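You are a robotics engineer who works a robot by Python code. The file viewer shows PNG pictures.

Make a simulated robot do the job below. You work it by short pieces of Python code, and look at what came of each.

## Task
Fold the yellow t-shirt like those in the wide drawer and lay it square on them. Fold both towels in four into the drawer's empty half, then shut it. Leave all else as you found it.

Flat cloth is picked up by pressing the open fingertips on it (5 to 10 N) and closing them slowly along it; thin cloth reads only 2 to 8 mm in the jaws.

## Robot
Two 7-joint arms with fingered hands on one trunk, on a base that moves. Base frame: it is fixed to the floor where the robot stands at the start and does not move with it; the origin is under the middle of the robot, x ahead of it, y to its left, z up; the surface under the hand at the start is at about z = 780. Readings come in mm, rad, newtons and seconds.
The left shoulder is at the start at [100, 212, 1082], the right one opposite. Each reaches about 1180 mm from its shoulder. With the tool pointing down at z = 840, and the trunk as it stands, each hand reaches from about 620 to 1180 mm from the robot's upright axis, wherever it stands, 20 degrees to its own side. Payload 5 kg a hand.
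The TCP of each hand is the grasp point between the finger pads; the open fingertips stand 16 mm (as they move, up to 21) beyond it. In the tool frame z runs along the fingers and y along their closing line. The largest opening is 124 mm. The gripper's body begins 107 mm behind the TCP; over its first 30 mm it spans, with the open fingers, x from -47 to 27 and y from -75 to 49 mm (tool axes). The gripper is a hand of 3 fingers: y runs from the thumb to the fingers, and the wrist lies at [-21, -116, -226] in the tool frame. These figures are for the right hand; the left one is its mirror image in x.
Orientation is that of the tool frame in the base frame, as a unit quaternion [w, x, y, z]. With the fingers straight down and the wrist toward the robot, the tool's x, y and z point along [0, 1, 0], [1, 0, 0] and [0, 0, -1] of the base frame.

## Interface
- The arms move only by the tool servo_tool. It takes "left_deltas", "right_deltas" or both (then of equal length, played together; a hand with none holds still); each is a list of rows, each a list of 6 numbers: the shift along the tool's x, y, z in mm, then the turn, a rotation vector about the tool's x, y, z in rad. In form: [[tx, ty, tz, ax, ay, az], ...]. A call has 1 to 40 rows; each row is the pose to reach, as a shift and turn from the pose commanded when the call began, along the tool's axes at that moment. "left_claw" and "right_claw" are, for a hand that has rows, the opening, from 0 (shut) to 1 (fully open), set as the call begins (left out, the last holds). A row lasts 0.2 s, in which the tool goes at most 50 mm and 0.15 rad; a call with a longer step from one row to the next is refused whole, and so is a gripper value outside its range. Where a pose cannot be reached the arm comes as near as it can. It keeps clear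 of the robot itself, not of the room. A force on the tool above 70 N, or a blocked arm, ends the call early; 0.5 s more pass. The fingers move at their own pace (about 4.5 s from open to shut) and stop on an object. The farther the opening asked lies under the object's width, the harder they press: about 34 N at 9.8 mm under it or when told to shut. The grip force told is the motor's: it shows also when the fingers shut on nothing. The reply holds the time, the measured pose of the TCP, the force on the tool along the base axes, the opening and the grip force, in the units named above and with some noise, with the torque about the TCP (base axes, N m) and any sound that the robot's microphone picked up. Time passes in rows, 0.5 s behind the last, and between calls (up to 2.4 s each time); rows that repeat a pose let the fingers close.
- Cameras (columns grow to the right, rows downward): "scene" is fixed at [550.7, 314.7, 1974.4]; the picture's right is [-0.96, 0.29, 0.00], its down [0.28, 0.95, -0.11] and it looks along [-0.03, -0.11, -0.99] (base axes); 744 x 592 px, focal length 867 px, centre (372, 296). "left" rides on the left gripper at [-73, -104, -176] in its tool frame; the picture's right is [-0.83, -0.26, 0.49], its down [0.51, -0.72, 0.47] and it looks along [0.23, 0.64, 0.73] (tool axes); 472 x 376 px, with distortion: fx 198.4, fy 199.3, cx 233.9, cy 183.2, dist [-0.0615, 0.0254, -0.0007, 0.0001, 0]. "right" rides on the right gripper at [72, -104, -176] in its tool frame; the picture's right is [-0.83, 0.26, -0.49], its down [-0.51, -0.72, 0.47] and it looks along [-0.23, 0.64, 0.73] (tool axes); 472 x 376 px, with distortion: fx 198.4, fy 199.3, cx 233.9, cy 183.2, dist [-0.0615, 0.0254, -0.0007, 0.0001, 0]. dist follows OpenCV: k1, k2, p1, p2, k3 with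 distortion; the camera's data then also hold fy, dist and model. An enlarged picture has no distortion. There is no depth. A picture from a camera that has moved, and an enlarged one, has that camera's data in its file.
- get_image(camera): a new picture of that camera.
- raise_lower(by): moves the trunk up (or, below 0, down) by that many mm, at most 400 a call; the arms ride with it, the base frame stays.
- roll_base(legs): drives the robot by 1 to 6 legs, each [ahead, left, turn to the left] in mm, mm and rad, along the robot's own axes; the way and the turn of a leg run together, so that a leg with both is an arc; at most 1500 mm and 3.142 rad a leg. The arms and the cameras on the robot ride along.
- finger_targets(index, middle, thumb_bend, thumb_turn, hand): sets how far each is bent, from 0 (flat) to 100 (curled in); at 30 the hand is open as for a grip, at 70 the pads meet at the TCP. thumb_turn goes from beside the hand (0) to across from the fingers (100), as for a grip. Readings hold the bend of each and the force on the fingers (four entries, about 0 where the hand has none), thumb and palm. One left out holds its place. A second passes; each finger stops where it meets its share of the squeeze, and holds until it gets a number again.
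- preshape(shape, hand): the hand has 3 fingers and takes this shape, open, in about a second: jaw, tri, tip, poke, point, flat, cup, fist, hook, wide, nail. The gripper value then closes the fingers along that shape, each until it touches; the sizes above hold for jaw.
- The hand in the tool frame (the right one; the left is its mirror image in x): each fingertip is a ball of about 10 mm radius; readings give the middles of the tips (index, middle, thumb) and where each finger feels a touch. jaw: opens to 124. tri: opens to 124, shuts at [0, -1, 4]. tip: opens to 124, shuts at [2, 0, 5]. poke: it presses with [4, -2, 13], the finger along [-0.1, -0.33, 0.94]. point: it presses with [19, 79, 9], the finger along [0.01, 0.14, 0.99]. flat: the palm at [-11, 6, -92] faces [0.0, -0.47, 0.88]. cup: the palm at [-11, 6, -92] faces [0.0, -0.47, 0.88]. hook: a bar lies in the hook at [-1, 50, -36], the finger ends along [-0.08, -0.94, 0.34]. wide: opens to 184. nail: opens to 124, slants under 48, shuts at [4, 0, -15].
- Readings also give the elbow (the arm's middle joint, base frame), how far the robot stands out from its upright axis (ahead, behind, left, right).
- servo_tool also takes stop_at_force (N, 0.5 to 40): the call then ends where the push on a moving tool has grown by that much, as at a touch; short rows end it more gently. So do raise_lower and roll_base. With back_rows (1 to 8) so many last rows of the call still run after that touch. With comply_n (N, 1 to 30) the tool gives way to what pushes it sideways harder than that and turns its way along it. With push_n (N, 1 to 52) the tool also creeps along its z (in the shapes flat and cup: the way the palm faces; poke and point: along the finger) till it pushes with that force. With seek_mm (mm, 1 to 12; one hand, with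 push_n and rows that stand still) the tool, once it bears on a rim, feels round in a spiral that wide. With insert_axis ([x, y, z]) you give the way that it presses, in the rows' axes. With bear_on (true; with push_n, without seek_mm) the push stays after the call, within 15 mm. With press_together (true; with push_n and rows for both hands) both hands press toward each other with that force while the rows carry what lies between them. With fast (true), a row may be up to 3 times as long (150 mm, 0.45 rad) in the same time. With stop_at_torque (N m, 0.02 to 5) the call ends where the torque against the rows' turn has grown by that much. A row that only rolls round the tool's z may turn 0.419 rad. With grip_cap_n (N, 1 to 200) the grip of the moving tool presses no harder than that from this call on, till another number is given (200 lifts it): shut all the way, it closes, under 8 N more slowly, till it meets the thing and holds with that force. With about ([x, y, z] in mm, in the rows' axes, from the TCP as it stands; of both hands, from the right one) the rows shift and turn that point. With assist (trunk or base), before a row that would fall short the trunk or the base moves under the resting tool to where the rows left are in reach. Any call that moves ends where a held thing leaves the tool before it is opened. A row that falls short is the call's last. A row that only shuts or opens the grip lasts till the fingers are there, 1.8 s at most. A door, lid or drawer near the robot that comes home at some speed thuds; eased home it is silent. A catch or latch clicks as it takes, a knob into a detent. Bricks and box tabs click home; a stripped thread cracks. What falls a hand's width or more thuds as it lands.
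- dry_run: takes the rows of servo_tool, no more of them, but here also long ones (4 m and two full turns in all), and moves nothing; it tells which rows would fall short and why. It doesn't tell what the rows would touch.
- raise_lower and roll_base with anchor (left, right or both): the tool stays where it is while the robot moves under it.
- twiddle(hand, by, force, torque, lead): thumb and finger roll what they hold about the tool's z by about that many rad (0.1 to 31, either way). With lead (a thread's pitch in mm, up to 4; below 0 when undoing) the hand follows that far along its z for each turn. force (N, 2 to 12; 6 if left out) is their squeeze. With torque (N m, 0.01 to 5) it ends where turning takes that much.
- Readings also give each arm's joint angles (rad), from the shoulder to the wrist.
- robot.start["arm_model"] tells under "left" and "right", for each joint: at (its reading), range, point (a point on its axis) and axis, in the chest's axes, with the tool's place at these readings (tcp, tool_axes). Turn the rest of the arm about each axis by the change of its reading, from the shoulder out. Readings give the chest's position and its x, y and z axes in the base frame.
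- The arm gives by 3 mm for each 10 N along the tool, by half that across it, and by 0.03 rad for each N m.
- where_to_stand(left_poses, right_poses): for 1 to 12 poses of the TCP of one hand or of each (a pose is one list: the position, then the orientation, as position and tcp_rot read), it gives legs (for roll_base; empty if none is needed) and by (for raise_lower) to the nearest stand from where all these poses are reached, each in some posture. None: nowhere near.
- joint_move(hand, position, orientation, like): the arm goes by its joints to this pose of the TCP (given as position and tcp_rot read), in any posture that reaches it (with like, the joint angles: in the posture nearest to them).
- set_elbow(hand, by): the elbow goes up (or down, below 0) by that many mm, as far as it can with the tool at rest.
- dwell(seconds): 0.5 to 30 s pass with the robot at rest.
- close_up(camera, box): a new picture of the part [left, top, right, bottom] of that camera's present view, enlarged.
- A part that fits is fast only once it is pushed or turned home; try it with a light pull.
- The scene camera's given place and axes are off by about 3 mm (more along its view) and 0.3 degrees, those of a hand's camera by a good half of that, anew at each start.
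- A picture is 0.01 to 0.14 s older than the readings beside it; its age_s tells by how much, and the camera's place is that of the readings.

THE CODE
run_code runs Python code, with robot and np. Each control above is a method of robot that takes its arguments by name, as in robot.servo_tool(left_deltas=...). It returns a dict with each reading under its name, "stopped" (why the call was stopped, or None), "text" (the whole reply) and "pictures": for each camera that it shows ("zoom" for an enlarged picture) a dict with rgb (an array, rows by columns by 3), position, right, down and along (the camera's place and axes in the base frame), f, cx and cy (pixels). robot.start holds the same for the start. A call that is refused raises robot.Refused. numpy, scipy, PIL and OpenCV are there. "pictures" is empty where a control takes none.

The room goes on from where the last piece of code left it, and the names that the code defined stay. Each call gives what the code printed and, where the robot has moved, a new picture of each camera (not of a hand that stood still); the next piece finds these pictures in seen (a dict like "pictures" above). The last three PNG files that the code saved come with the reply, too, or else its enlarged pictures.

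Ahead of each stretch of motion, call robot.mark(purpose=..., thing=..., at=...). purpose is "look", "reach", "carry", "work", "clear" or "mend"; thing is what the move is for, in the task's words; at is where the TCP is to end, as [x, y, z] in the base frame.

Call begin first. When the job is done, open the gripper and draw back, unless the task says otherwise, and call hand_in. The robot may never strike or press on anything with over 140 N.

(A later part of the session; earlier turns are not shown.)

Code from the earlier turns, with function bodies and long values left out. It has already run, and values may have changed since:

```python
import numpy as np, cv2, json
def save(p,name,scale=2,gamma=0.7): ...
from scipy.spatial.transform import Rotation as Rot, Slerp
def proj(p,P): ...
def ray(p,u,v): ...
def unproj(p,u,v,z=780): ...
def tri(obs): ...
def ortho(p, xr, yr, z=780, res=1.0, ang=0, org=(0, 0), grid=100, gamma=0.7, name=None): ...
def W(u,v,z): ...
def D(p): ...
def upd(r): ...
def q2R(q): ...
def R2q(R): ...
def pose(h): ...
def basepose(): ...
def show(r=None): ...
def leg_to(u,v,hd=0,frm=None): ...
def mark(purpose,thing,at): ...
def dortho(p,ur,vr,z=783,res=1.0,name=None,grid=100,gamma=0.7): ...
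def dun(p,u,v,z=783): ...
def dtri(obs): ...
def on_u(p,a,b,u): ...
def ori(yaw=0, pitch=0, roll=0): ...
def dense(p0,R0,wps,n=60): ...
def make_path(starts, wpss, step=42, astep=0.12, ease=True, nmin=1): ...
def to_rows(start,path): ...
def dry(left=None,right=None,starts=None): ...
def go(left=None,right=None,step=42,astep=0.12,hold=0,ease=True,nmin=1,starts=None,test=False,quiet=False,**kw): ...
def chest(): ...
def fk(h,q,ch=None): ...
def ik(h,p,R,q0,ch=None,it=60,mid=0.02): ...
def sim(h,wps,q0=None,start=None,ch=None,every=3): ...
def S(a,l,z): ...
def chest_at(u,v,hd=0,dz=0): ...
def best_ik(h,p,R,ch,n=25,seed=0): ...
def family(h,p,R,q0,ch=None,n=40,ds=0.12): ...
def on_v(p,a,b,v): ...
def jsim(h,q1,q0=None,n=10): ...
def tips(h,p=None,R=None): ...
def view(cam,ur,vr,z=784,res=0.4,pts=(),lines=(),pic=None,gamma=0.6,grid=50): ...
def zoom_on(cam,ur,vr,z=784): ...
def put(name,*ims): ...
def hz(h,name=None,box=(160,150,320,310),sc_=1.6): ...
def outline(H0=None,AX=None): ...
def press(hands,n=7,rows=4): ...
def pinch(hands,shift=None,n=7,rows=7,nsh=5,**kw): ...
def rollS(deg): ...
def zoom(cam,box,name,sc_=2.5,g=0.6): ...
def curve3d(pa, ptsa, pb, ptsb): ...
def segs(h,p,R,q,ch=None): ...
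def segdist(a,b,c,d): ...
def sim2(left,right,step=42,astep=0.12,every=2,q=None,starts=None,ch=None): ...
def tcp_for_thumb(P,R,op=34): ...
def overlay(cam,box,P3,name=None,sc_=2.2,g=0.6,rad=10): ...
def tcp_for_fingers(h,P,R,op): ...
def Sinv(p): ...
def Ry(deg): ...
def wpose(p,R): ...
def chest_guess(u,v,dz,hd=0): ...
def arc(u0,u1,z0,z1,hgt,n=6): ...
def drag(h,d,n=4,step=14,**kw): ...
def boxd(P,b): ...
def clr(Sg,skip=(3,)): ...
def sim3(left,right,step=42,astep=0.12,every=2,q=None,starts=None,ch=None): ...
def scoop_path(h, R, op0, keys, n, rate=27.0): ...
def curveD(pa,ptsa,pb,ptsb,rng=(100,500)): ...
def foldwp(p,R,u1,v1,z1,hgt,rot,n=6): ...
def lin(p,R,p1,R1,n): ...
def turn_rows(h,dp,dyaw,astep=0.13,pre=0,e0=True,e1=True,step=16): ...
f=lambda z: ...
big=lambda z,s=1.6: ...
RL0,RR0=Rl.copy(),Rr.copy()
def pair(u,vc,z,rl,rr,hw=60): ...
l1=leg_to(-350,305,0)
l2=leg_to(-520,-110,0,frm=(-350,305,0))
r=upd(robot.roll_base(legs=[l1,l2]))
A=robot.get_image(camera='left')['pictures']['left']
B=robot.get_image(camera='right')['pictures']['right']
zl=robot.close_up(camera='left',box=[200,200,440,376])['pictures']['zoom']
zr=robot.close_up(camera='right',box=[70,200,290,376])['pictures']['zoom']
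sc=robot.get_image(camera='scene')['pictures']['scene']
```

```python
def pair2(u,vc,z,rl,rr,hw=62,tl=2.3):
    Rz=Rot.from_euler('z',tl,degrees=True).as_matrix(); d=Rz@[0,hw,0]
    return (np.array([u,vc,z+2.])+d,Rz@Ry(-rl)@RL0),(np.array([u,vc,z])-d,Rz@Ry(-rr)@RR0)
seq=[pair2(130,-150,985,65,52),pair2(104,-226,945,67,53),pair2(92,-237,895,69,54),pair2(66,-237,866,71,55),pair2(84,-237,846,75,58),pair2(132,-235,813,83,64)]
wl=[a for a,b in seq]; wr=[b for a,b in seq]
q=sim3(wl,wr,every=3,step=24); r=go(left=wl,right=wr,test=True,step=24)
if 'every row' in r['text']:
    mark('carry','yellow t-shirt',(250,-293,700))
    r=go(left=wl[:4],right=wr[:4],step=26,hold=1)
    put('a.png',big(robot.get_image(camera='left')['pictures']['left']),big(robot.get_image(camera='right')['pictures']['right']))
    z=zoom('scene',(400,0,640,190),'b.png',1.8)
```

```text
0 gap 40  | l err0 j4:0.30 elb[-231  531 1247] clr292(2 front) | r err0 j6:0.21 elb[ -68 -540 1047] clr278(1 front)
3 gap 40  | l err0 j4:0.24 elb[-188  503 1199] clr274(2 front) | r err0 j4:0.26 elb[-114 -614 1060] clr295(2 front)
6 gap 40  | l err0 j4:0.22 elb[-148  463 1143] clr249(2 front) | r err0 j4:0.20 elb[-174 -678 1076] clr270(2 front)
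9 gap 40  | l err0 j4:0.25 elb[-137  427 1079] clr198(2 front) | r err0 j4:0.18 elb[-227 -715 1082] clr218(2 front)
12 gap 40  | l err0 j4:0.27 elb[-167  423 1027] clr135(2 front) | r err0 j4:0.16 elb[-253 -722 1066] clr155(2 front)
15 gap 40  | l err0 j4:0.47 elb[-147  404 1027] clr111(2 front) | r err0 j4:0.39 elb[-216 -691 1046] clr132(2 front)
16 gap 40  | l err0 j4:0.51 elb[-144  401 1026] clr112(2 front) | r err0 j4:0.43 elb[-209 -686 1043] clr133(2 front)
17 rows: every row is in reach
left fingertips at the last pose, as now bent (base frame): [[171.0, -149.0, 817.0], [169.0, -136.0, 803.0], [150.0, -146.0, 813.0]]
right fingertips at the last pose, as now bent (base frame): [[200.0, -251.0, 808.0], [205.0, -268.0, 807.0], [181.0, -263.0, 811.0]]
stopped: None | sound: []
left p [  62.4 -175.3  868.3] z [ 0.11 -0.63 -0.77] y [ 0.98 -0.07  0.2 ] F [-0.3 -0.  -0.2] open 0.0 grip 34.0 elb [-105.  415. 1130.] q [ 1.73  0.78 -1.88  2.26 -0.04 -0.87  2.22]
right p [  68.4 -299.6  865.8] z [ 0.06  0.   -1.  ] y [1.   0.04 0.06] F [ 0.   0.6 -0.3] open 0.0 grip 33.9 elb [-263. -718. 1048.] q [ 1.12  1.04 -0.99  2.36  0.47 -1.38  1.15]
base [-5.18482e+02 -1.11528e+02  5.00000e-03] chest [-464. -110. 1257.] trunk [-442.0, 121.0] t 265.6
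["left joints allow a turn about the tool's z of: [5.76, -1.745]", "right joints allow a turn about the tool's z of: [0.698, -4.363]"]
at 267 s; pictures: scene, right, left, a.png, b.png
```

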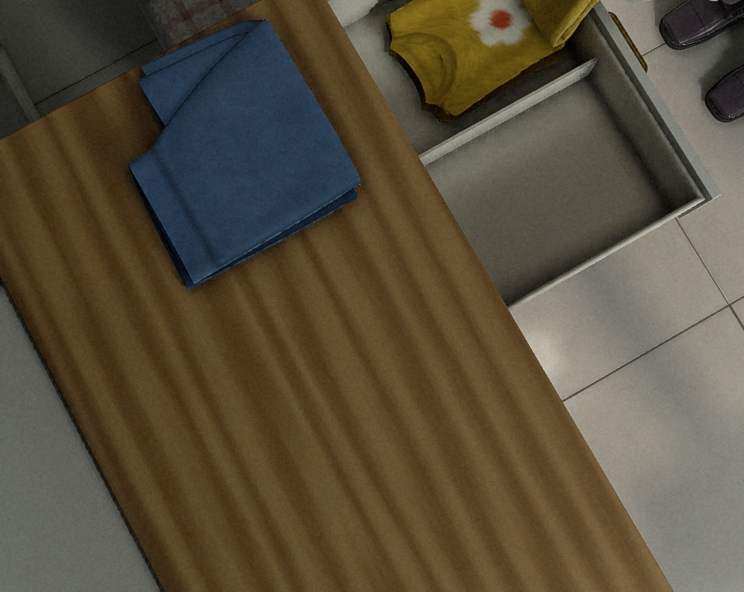

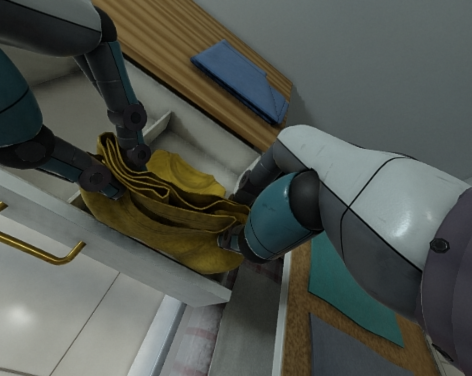

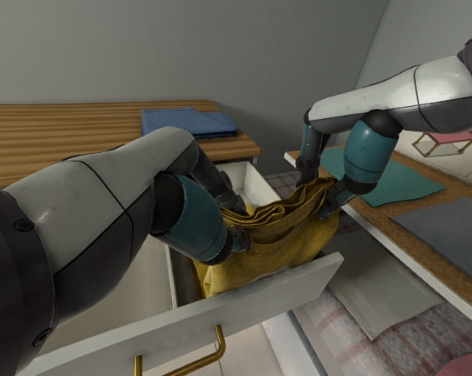

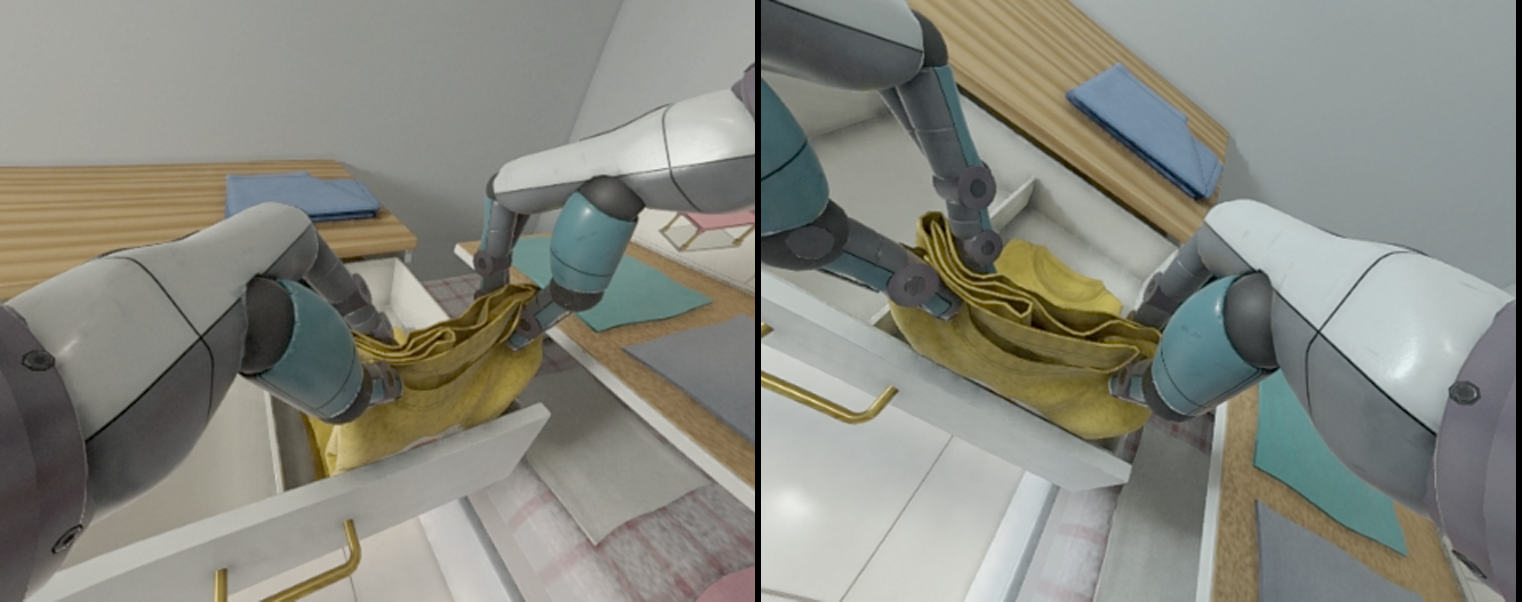

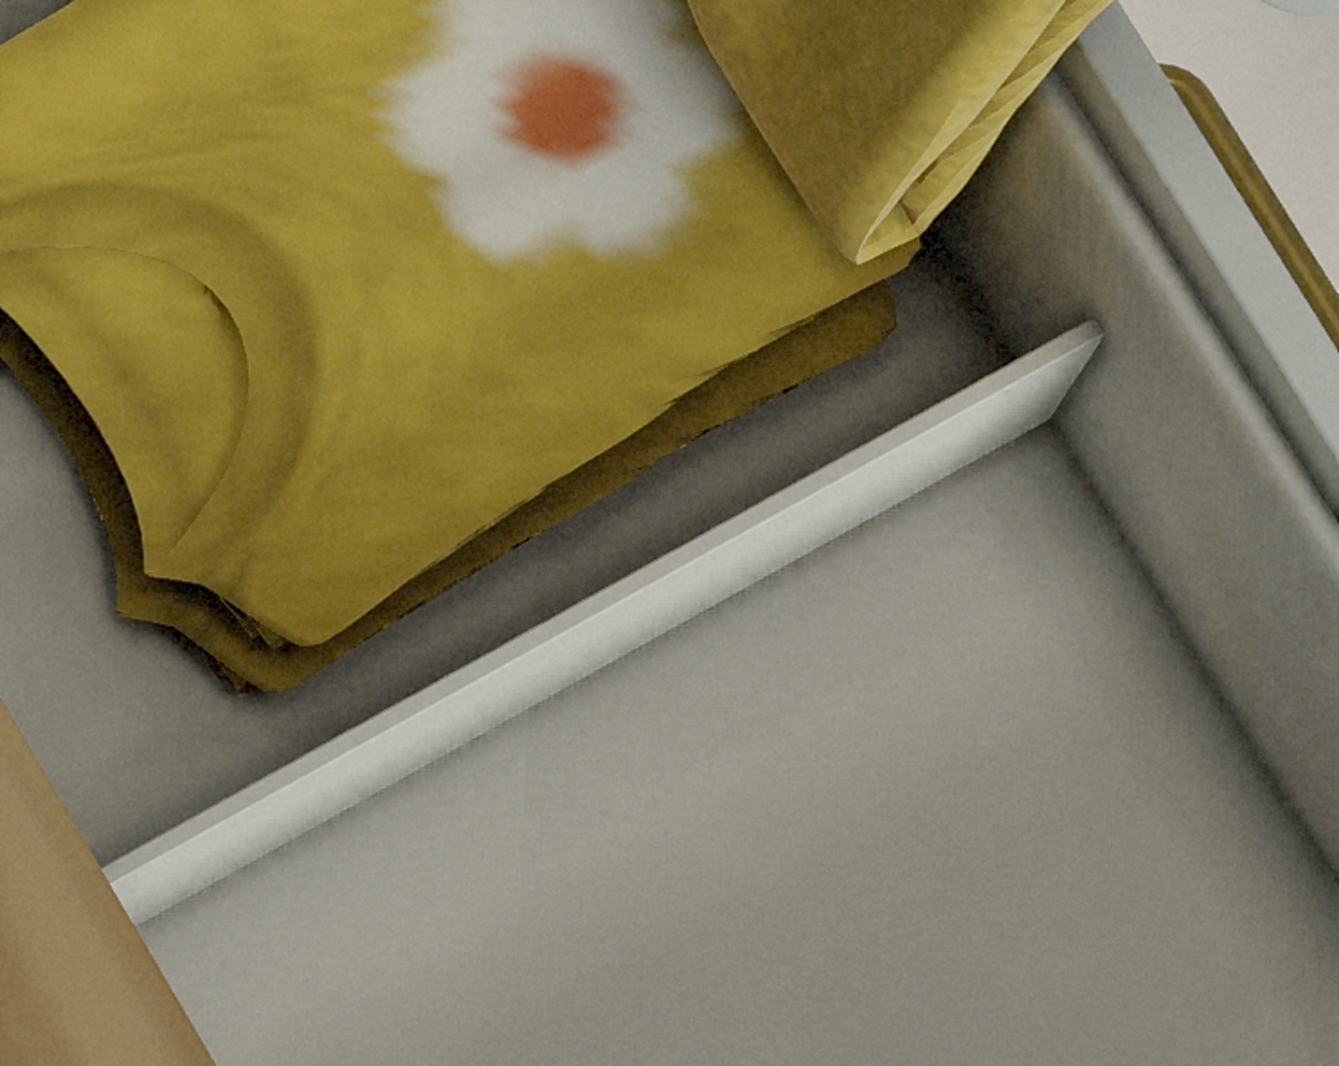

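```python
seq=[pair2(76,-237,868,85,68),pair2(88,-237,866,98,80)]
wl=[a for a,b in seq]; wr=[b for a,b in seq]
r=go(left=wl,right=wr,test=True,step=24,astep=0.1)
if 'every row' in r['text']:
    r=go(left=wl,right=wr,step=24,astep=0.1,hold=1)
    z=zoom('scene',(480,0,640,110),'b.png',1.5)
    put('a.png',big(robot.close_up(camera='left',box=[160,220,360,376])['pictures']['zoom']),big(robot.close_up(camera='right',box=[60,190,290,376])['pictures']['zoom']))
```

```text
6 rows: every row is in reach
left fingertips at the last pose, as now bent (base frame): [[130.0, -160.0, 869.0], [124.0, -148.0, 855.0], [108.0, -156.0, 869.0]]
right fingertips at the last pose, as now bent (base frame): [[156.0, -262.0, 860.0], [160.0, -280.0, 859.0], [138.0, -274.0, 869.0]]
stopped: None | sound: []
left p [  85.5 -174.8  868. ] z [-0.25 -0.65 -0.72] y [ 0.96 -0.07 -0.27] F [-0.6 -0.1  0.3] open 0.0 grip 34.0 elb [ -66.  391. 1223.] q [ 2.    0.71 -2.01  2.09  0.74 -0.57  2.08]
right p [  90.5 -298.1  866.4] z [-0.38 -0.02 -0.93] y [ 0.93  0.04 -0.38] F [ 0.1  0.9 -0.6] open 0.0 grip 34.1 elb [-189. -673. 1046.] q [ 1.3   0.89 -0.97  2.07  0.96 -1.62  0.95]
base [-5.18579e+02 -1.11506e+02  5.00000e-03] chest [-465. -110. 1258.] trunk [-442.0, 121.0] t 268.2
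["left joints allow a turn about the tool's z of: [6.283, -2.618]", "right joints allow a turn about the tool's z of: [2.094, -3.84]"]
at 269 s; pictures: scene, right, left, b.png, a.png
```

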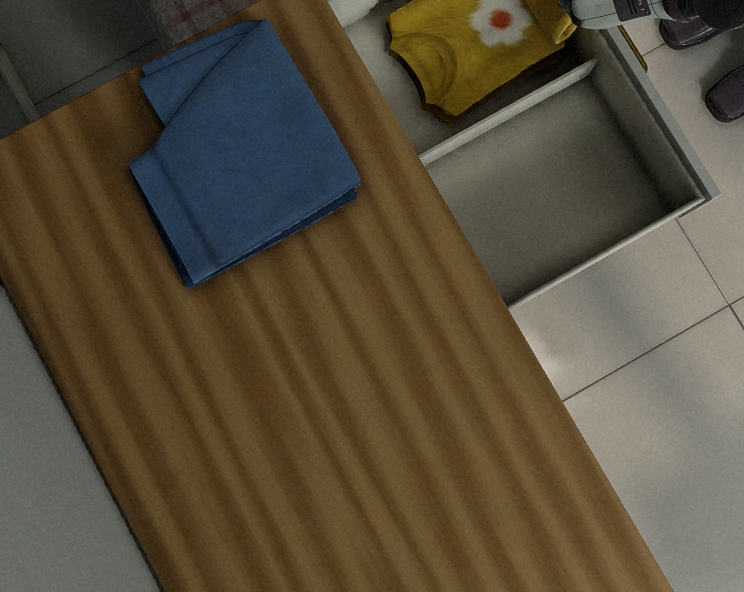

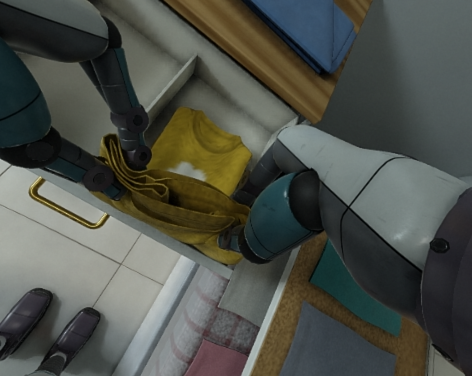

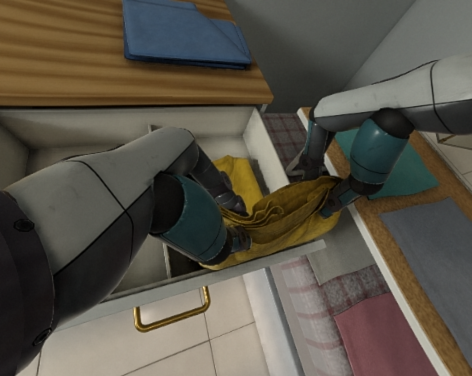

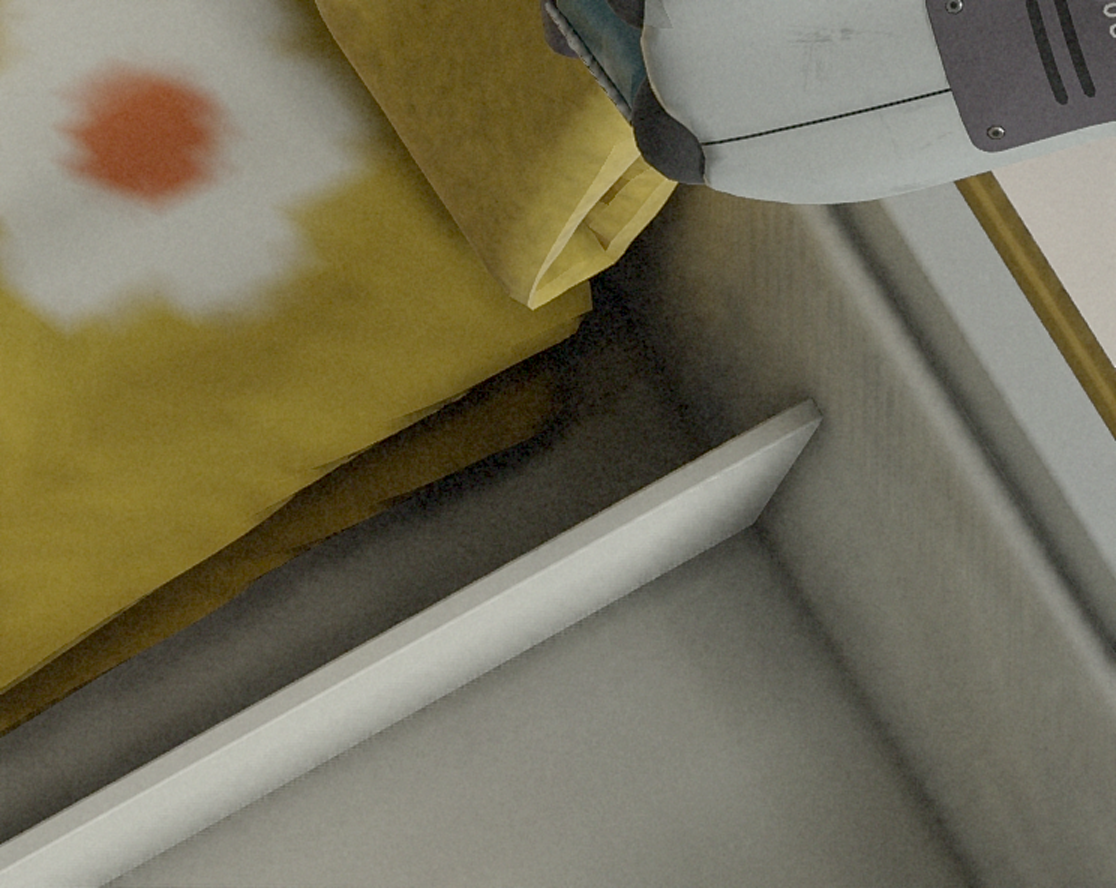

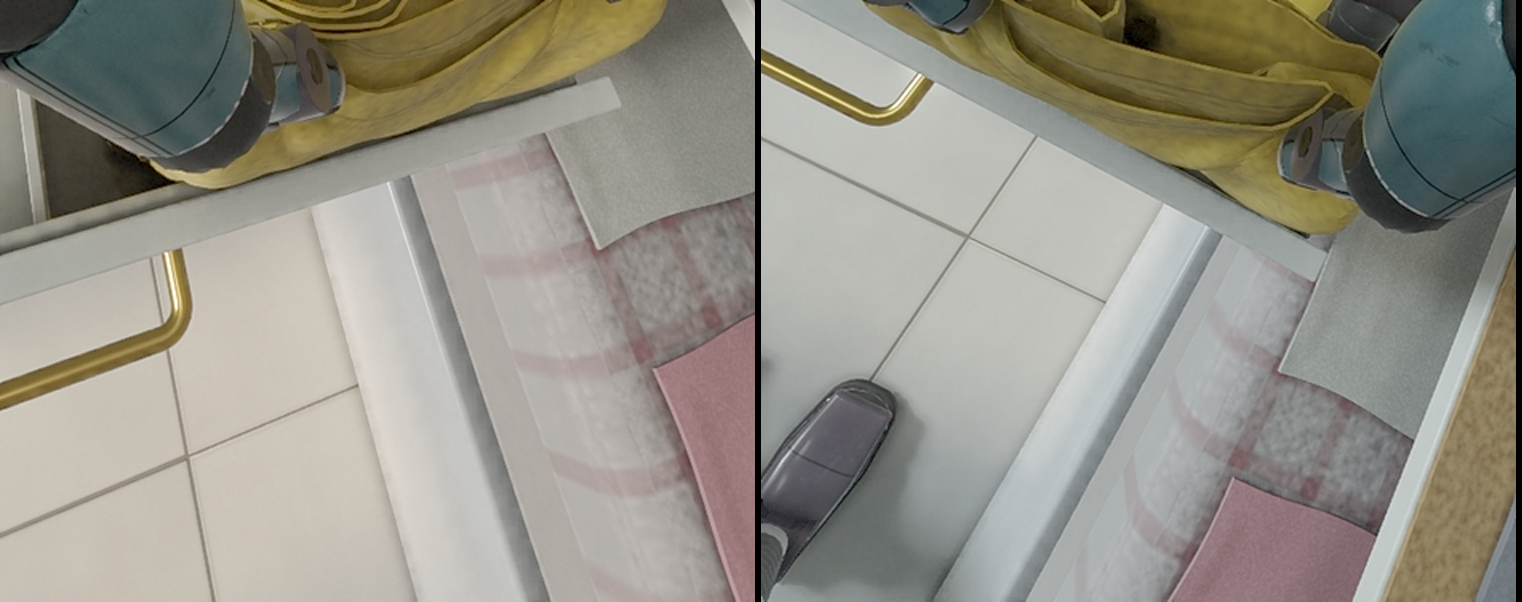

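```python
seq=[pair2(90,-237,848,99,80),pair2(116,-236,818,100,81),pair2(160,-234,780,102,82),pair2(205,-232,742,104,83),pair2(250,-230,708,106,84)]
wl=[a for a,b in seq]; wr=[b for a,b in seq]
q=sim3(wl,wr,every=3,step=24); r=go(left=wl,right=wr,test=True,step=24)
if 'every row' in r['text']:
    r=go(left=wl,right=wr,step=24,hold=1)
    zl=robot.close_up(camera='left',box=[150,150,430,376])['pictures']['zoom']; zr=robot.close_up(camera='right',box=[30,120,310,376])['pictures']['zoom']
    put('a.png',big(zl),big(zr))
    put('b.png',view('left',(20,350),(-380,-80),z=680,res=0.6,pic=zl),view('right',(20,350),(-380,-80),z=680,res=0.6,pic=zr),view('scene',(20,350),(-380,-80),z=675,res=0.6))
```

```text
0 gap 40  | l err0 j4:0.45 elb[ -72  395 1195] clr130(2 front) | r err0 j6:0.42 elb[-191 -674 1045] clr152(2 front)
3 gap 40  | l err0 j4:0.63 elb[ -69  379 1151] clr112(2 front) | r err0 j6:0.50 elb[-172 -652 1033] clr119(2 rwall)
6 gap 40  | l err0 j3:0.74 elb[ -58  352 1122] clr112(2 top) | r err0 j6:0.58 elb[-145 -619 1022] clr78(2 rwall)
9 gap 40  | l err0 j3:0.83 elb[ -52  315 1082] clr49(2 top) | r err0 j6:0.65 elb[-115 -577 1012] clr37(2 top)
10 gap 40  | l err0 j3:0.87 elb[ -54  309 1070] clr40(2 top) | r err0 j6:0.66 elb[-110 -569 1011] clr27(2 top)
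11 rows: every row is in reach
left fingertips at the last pose, as now bent (base frame): [[285.0, -118.0, 711.0], [278.0, -106.0, 696.0], [264.0, -114.0, 713.0]]
right fingertips at the last pose, as now bent (base frame): [[312.0, -220.0, 701.0], [316.0, -237.0, 700.0], [295.0, -232.0, 712.0]]
stopped: None | sound: []
left p [ 246.6 -168.6  709.1] z [-0.35 -0.64 -0.68] y [ 0.91 -0.08 -0.4 ] F [-0.4  0.1  0.2] open 0.0 grip 34.4 elb [ -11.  278. 1158.] q [ 1.87  0.44 -2.12  1.37  1.85 -0.29  1.01]
right p [ 252.  -292.2  708.1] z [-0.44 -0.02 -0.9 ] y [ 0.9   0.03 -0.44] F [-0.1  0.8 -0.2] open 0.0 grip 34.4 elb [-118. -564.  995.] q [ 1.33  0.6  -1.06  1.4   0.89 -1.38  0.64]
base [-5.18579e+02 -1.11506e+02  5.00000e-03] chest [-464. -110. 1257.] trunk [-442.0, 121.0] t 271.5
["left joints allow a turn about the tool's z of: [1.745, -2.094]", "right joints allow a turn about the tool's z of: [2.094, -1.745]"]
at 273 s; pictures: scene, right, left, a.png, b.png
```

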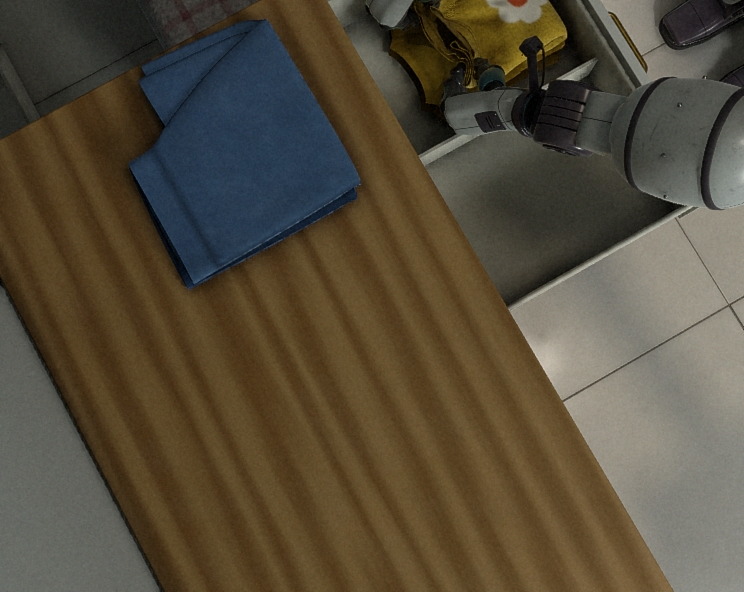

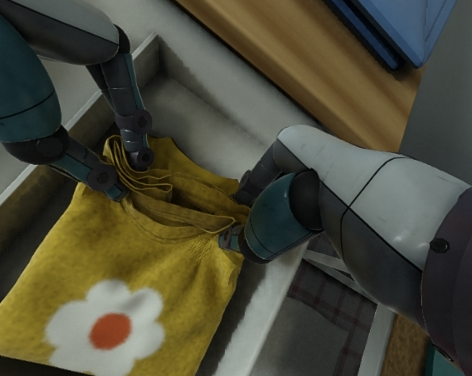

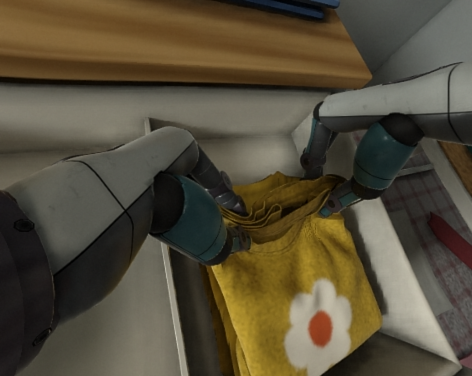

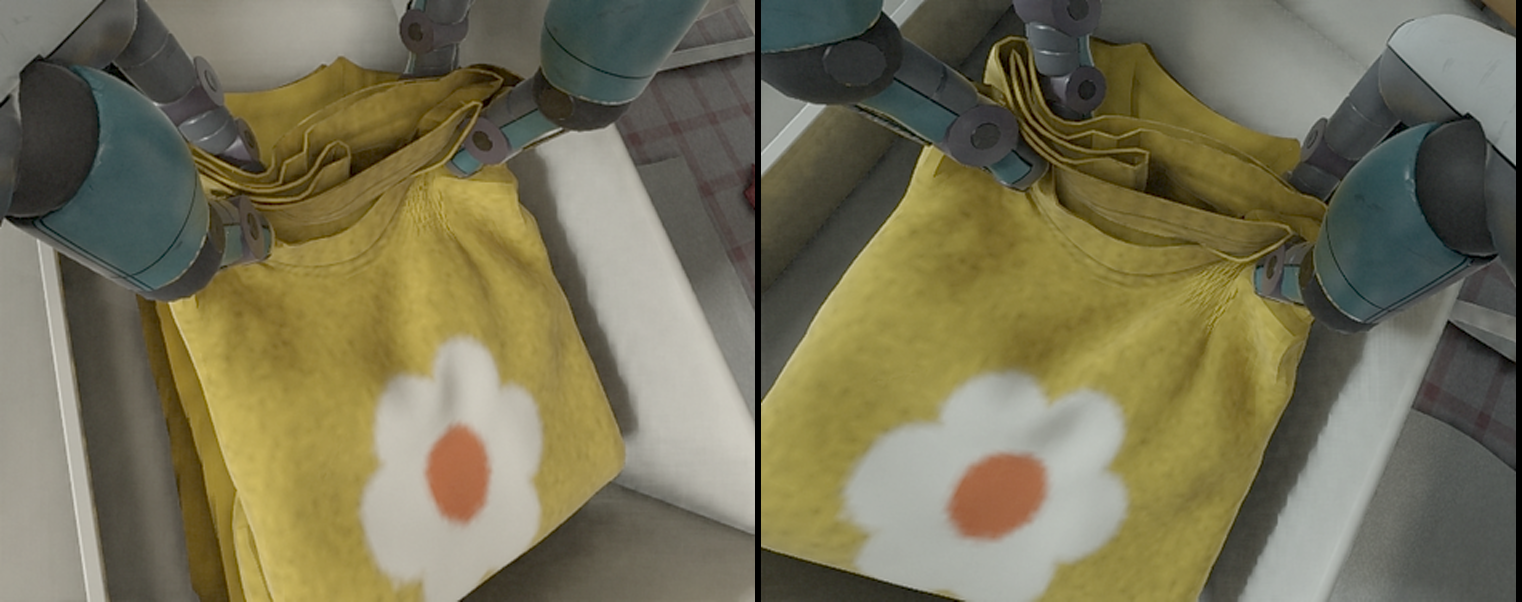

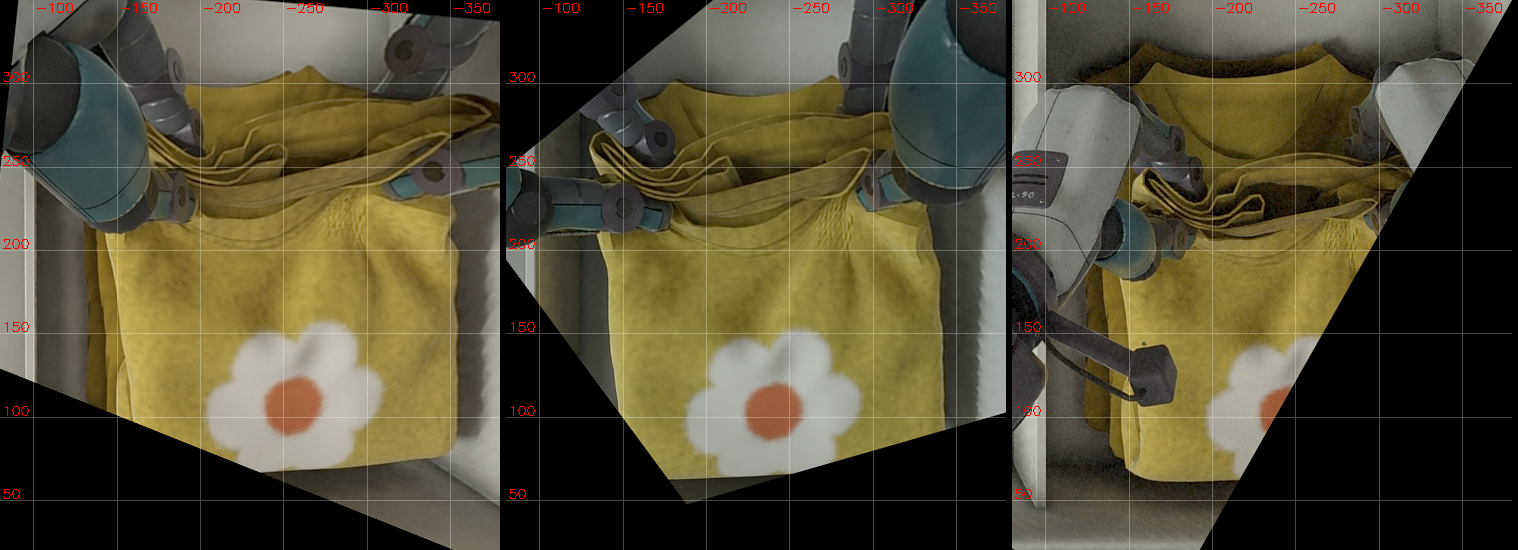

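```python
print('flower',dtri([(zl,458/1.6,472/1.6),(zr,(997-761)/1.6,495/1.6)]))
a,b=pair2(267,-228,704,108,84,hw=65)
r=go(left=[a],right=[b],nmin=4,hold=1)
zl=robot.close_up(camera='left',box=[150,150,430,376])['pictures']['zoom']; zr=robot.close_up(camera='right',box=[30,120,310,376])['pictures']['zoom']
put('a.png',big(zl),big(zr))
put('b.png',view('left',(20,350),(-380,-80),z=685,res=0.6,pic=zl),view('right',(20,350),(-380,-80),z=685,res=0.6,pic=zr),view('scene',(20,350),(-380,-80),z=680,res=0.6))
```

```text
flower (array([ 120.5, -237.1,  709.2]), [array([1.4, 2.2]), array([ 1.3, -2.5])])
stopped: None | sound: []
left p [ 264.4 -164.   706.2] z [-0.37 -0.65 -0.67] y [ 0.9  -0.07 -0.43] F [-0.9 -0.2  0.3] open 0.0 grip 33.9 elb [ -15.  278. 1136.] q [ 1.82  0.44 -2.03  1.29  1.92 -0.38  0.9 ]
right p [ 269.3 -293.4  703.7] z [-0.44 -0.01 -0.9 ] y [ 0.9   0.03 -0.44] F [-0.3  1.   0. ] open 0.0 grip 34.0 elb [-108. -552.  995.] q [ 1.35  0.57 -1.06  1.34  0.89 -1.37  0.61]
base [-5.18579e+02 -1.11506e+02  5.00000e-03] chest [-464. -110. 1257.] trunk [-442.0, 121.0] t 274.0
["left joints allow a turn about the tool's z of: [1.571, -1.745]", "right joints allow a turn about the tool's z of: [1.92, -1.571]"]
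at 275 s; pictures: scene, right, left, a.png, b.png
```

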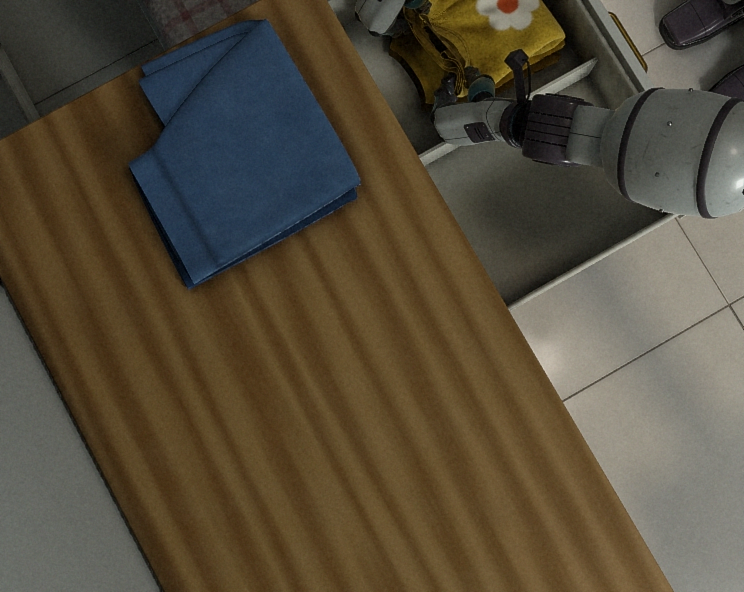

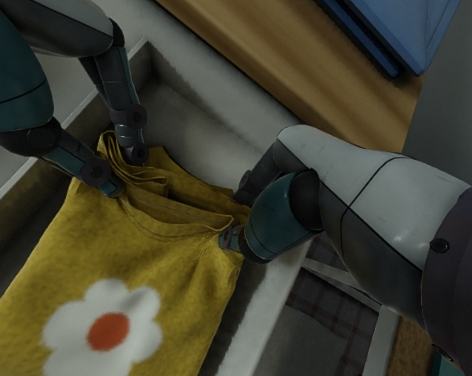

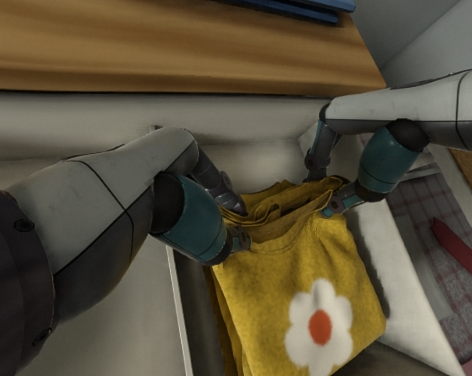

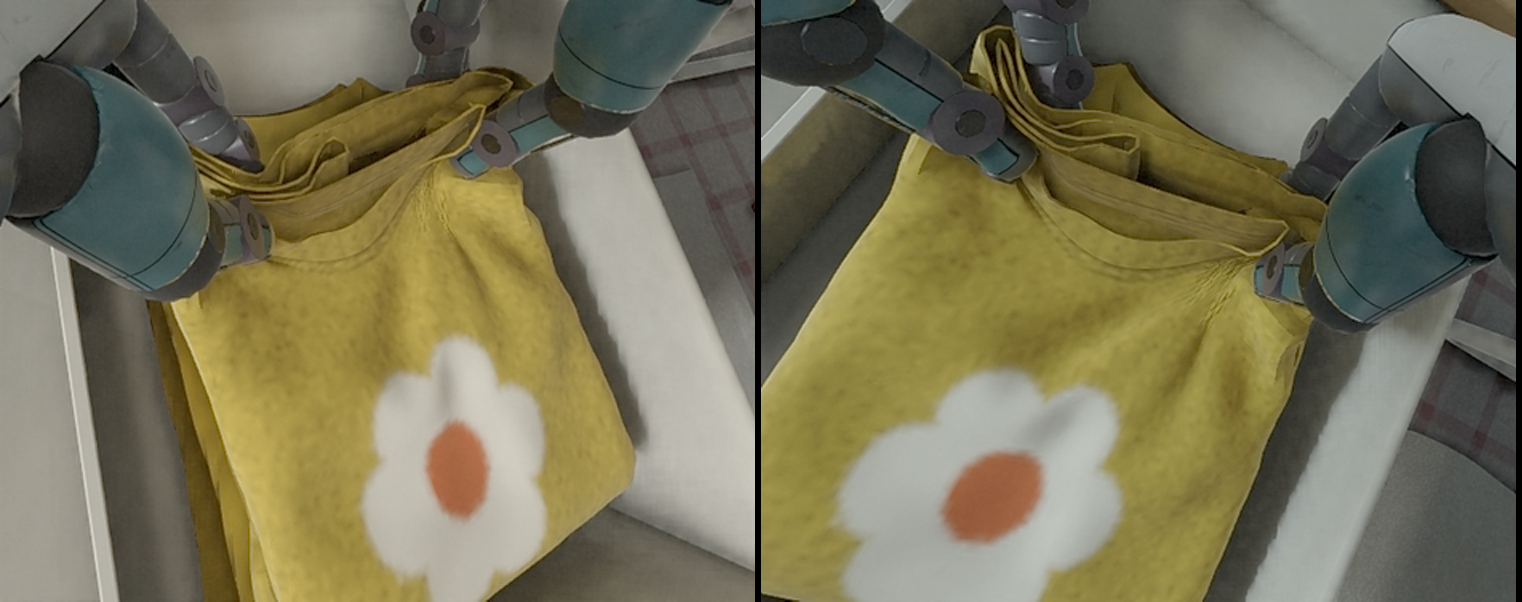

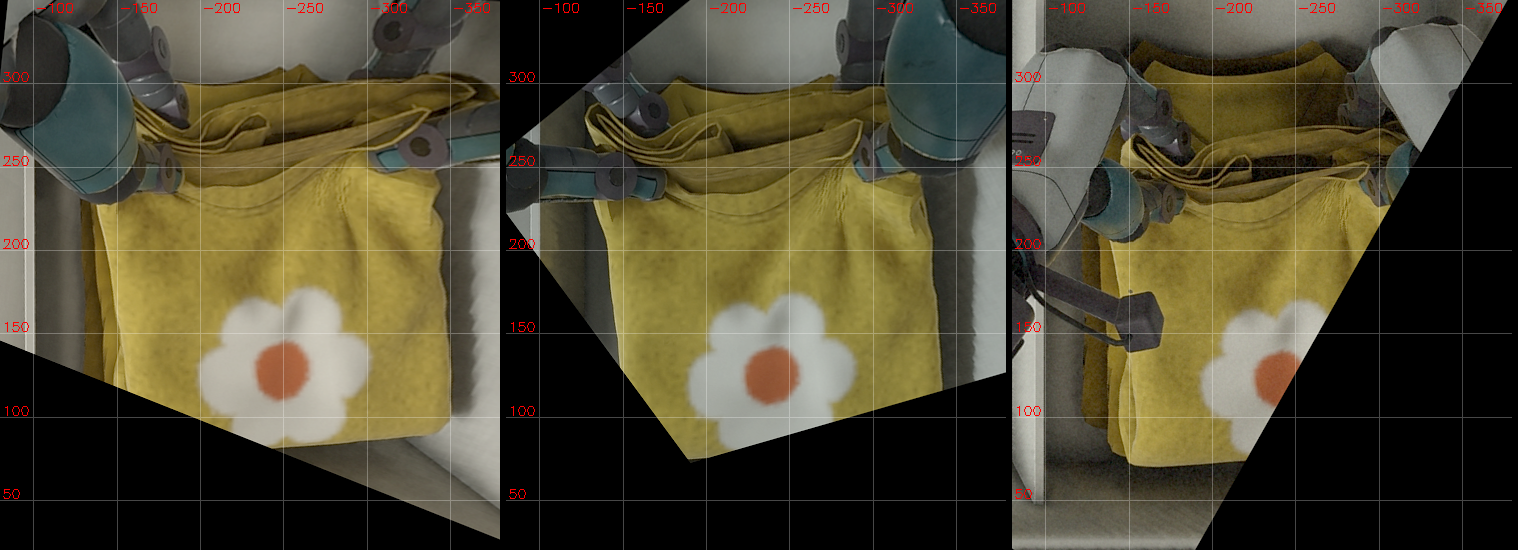

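```python
pl,Rl=pose('left'); pr,Rr=pose('right')
pathl=lin(pl,Rl,pl+[20,0,3],Ry(10)@Rl,11); pathr=lin(pr,Rr,pr+[19,0,2],Ry(13)@Rr,11)
pp=make_path({'left':pathl[-1],'right':pathr[-1]},{'left':[(pl+[22,10,35],Ry(18)@Rl),(pl+[0,40,110],Ry(28)@Rl)],'right':[(pr+[21,2,35],Ry(21)@Rr),(pr+[-5,8,110],Ry(28)@Rr)]},step=30)
pathl+=pp['left']; pathr+=pp['right']
kw=dict(left_deltas=to_rows((pl,Rl),pathl),right_deltas=to_rows((pr,Rr),pathr))
t=robot.dry_run(**kw)['text']; print(t)
if 'every row' in t:
    mark('clear','yellow t-shirt',pathr[-1][0])
    r=upd(robot.servo_tool(**kw,left_claw=58/124,right_claw=58/124)); show(r)
    zl=robot.close_up(camera='left',box=[170,170,430,376])['pictures']['zoom']; zr=robot.close_up(camera='right',box=[40,170,300,376])['pictures']['zoom']
    put('a.png',big(zl),big(zr))
    put('b.png',view('left',(20,350),(-380,-80),z=690,res=0.6,pic=zl),view('right',(20,350),(-380,-80),z=690,res=0.6,pic=zr),view('scene',(20,350),(-380,-80),z=680,res=0.6))
```

```text
every row is in reach
left fingertips at the last pose, as now bent (base frame): [[291.0, -69.0, 819.0], [291.0, -57.0, 805.0], [271.0, -66.0, 813.0]]
right fingertips at the last pose, as now bent (base frame): [[326.0, -209.0, 809.0], [330.0, -227.0, 808.0], [306.0, -222.0, 809.0]]
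stopped: None | sound: []
left p [ 265.2 -124.2  816.7] z [-0.01 -0.65 -0.76] y [ 1.   -0.07  0.05] F [-0.   0.3  0.5] open 58.6 grip 0.0 elb [ -90.  389. 1109.] q [ 1.67  0.71 -1.68  1.69  0.65 -0.4   1.63]
right p [ 265.  -285.3  814. ] z [ 0.03 -0.01 -1.  ] y [1.   0.03 0.03] F [0.1 0.6 0.1] open 58.4 grip 0.0 elb [-163. -627. 1010.] q [ 1.28  0.76 -1.02  1.81  0.53 -1.24  0.91]
base [-5.18482e+02 -1.11528e+02  5.00000e-03] chest [-464. -110. 1257.] trunk [-442.0, 121.0] t 278.9
at 279 s; pictures: scene, right, left, a.png, b.png
```

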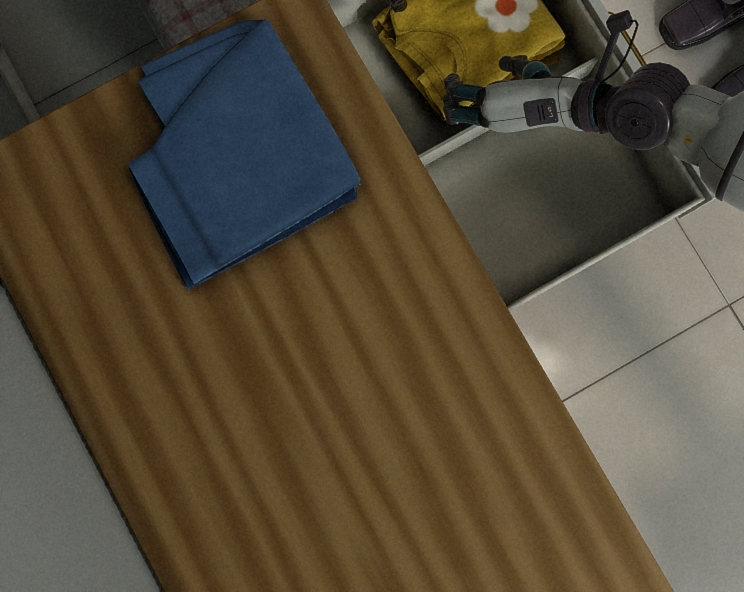

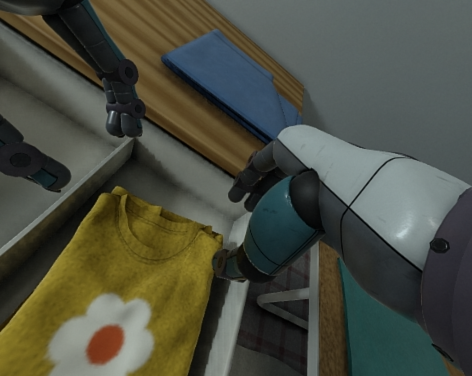

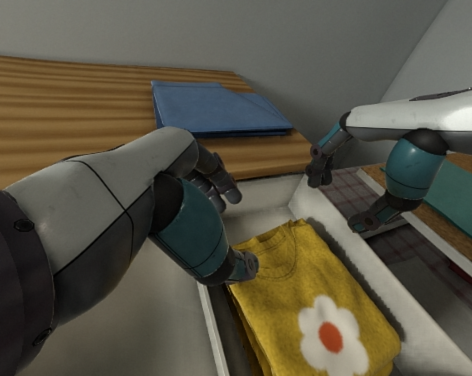

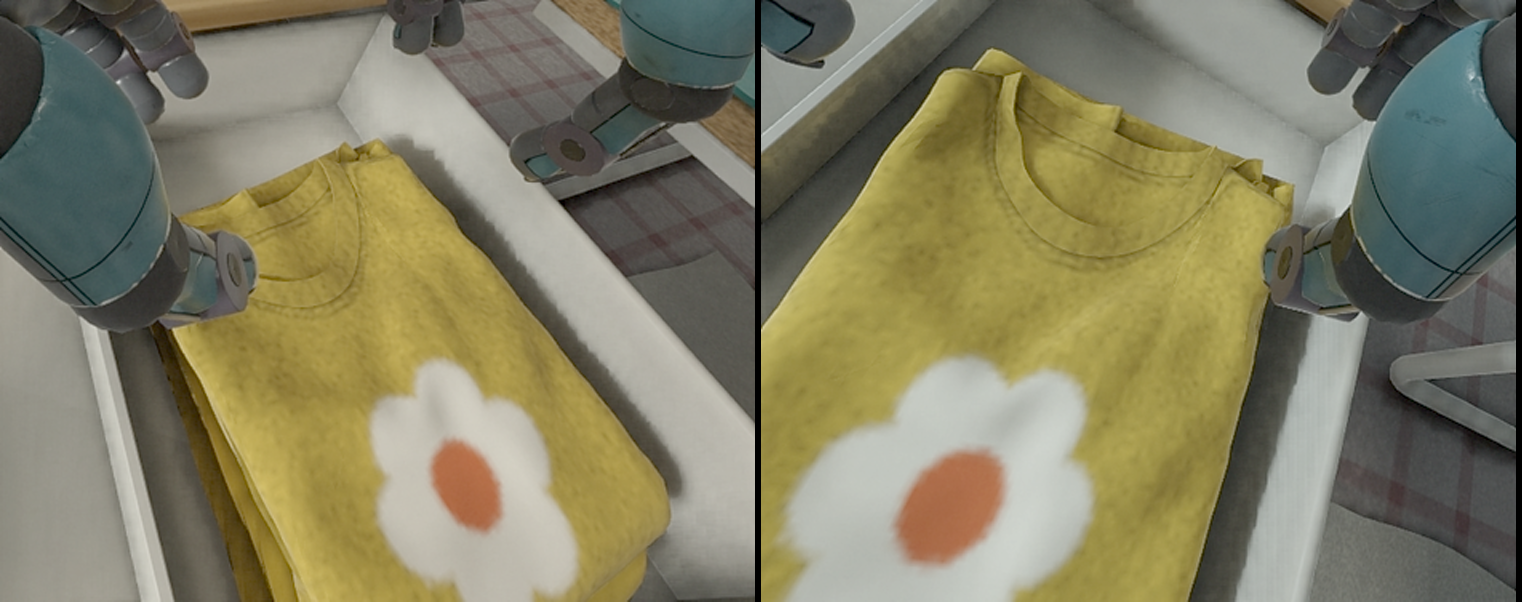

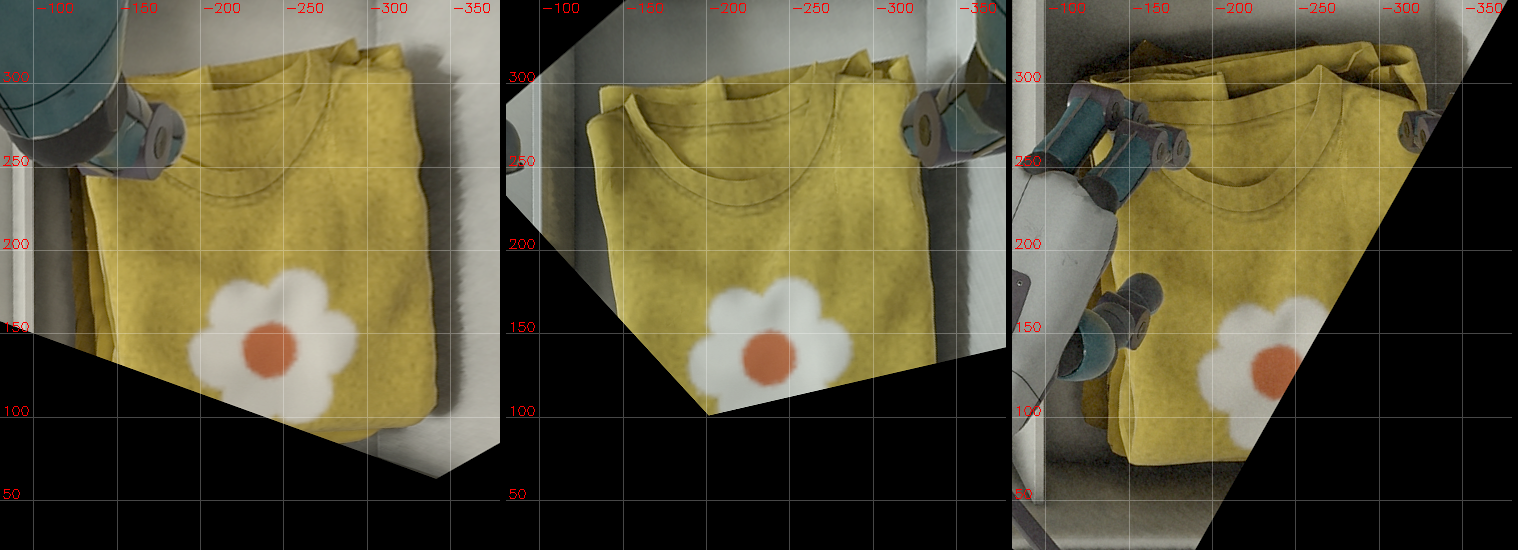

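```python
for n,a,b in [('flower',(466,486),(950-761,506)),('petal top',(437,360),(968-761,357)),('neck',(287,282),(1090-761,228)),('collar r',(324,156),(1213-761,148)),('hem r',(380,141),(1294-761,185)),('flap l',(246,190),(1120-761,106))]:
    print(n,dtri([(zl,a[0]/1.6,a[1]/1.6),(zr,b[0]/1.6,b[1]/1.6)]))
z=zoom('scene',(360,0,600,150),'a.png',1.8)
z=zoom('left',(200,250,420,376),'b.png',2.4)
```

```text
flower (array([ 137.3, -236.6,  697.5]), [array([2.3, 3.8]), array([ 2.9, -5.1])])
petal top (array([ 175.2, -213.1,  764. ]), [array([4.8, 8.2]), array([  6.7, -10.7])])
neck (array([ 263. , -231.6,  629.3]), [array([1.3, 3.8]), array([ 2.4, -3.9])])
collar r (array([ 311.8, -264.4,  696.7]), [array([1.1, 3.5]), array([ 2.2, -3.7])])
hem r (array([ 321.9, -323.4,  684.4]), [array([0.4, 1.5]), array([ 0.9, -1.6])])
flap l (array([ 310.5, -207.5,  683.4]), [array([0.5, 1.9]), array([ 1.3, -1.8])])
at 279 s; pictures: a.png, b.png
```

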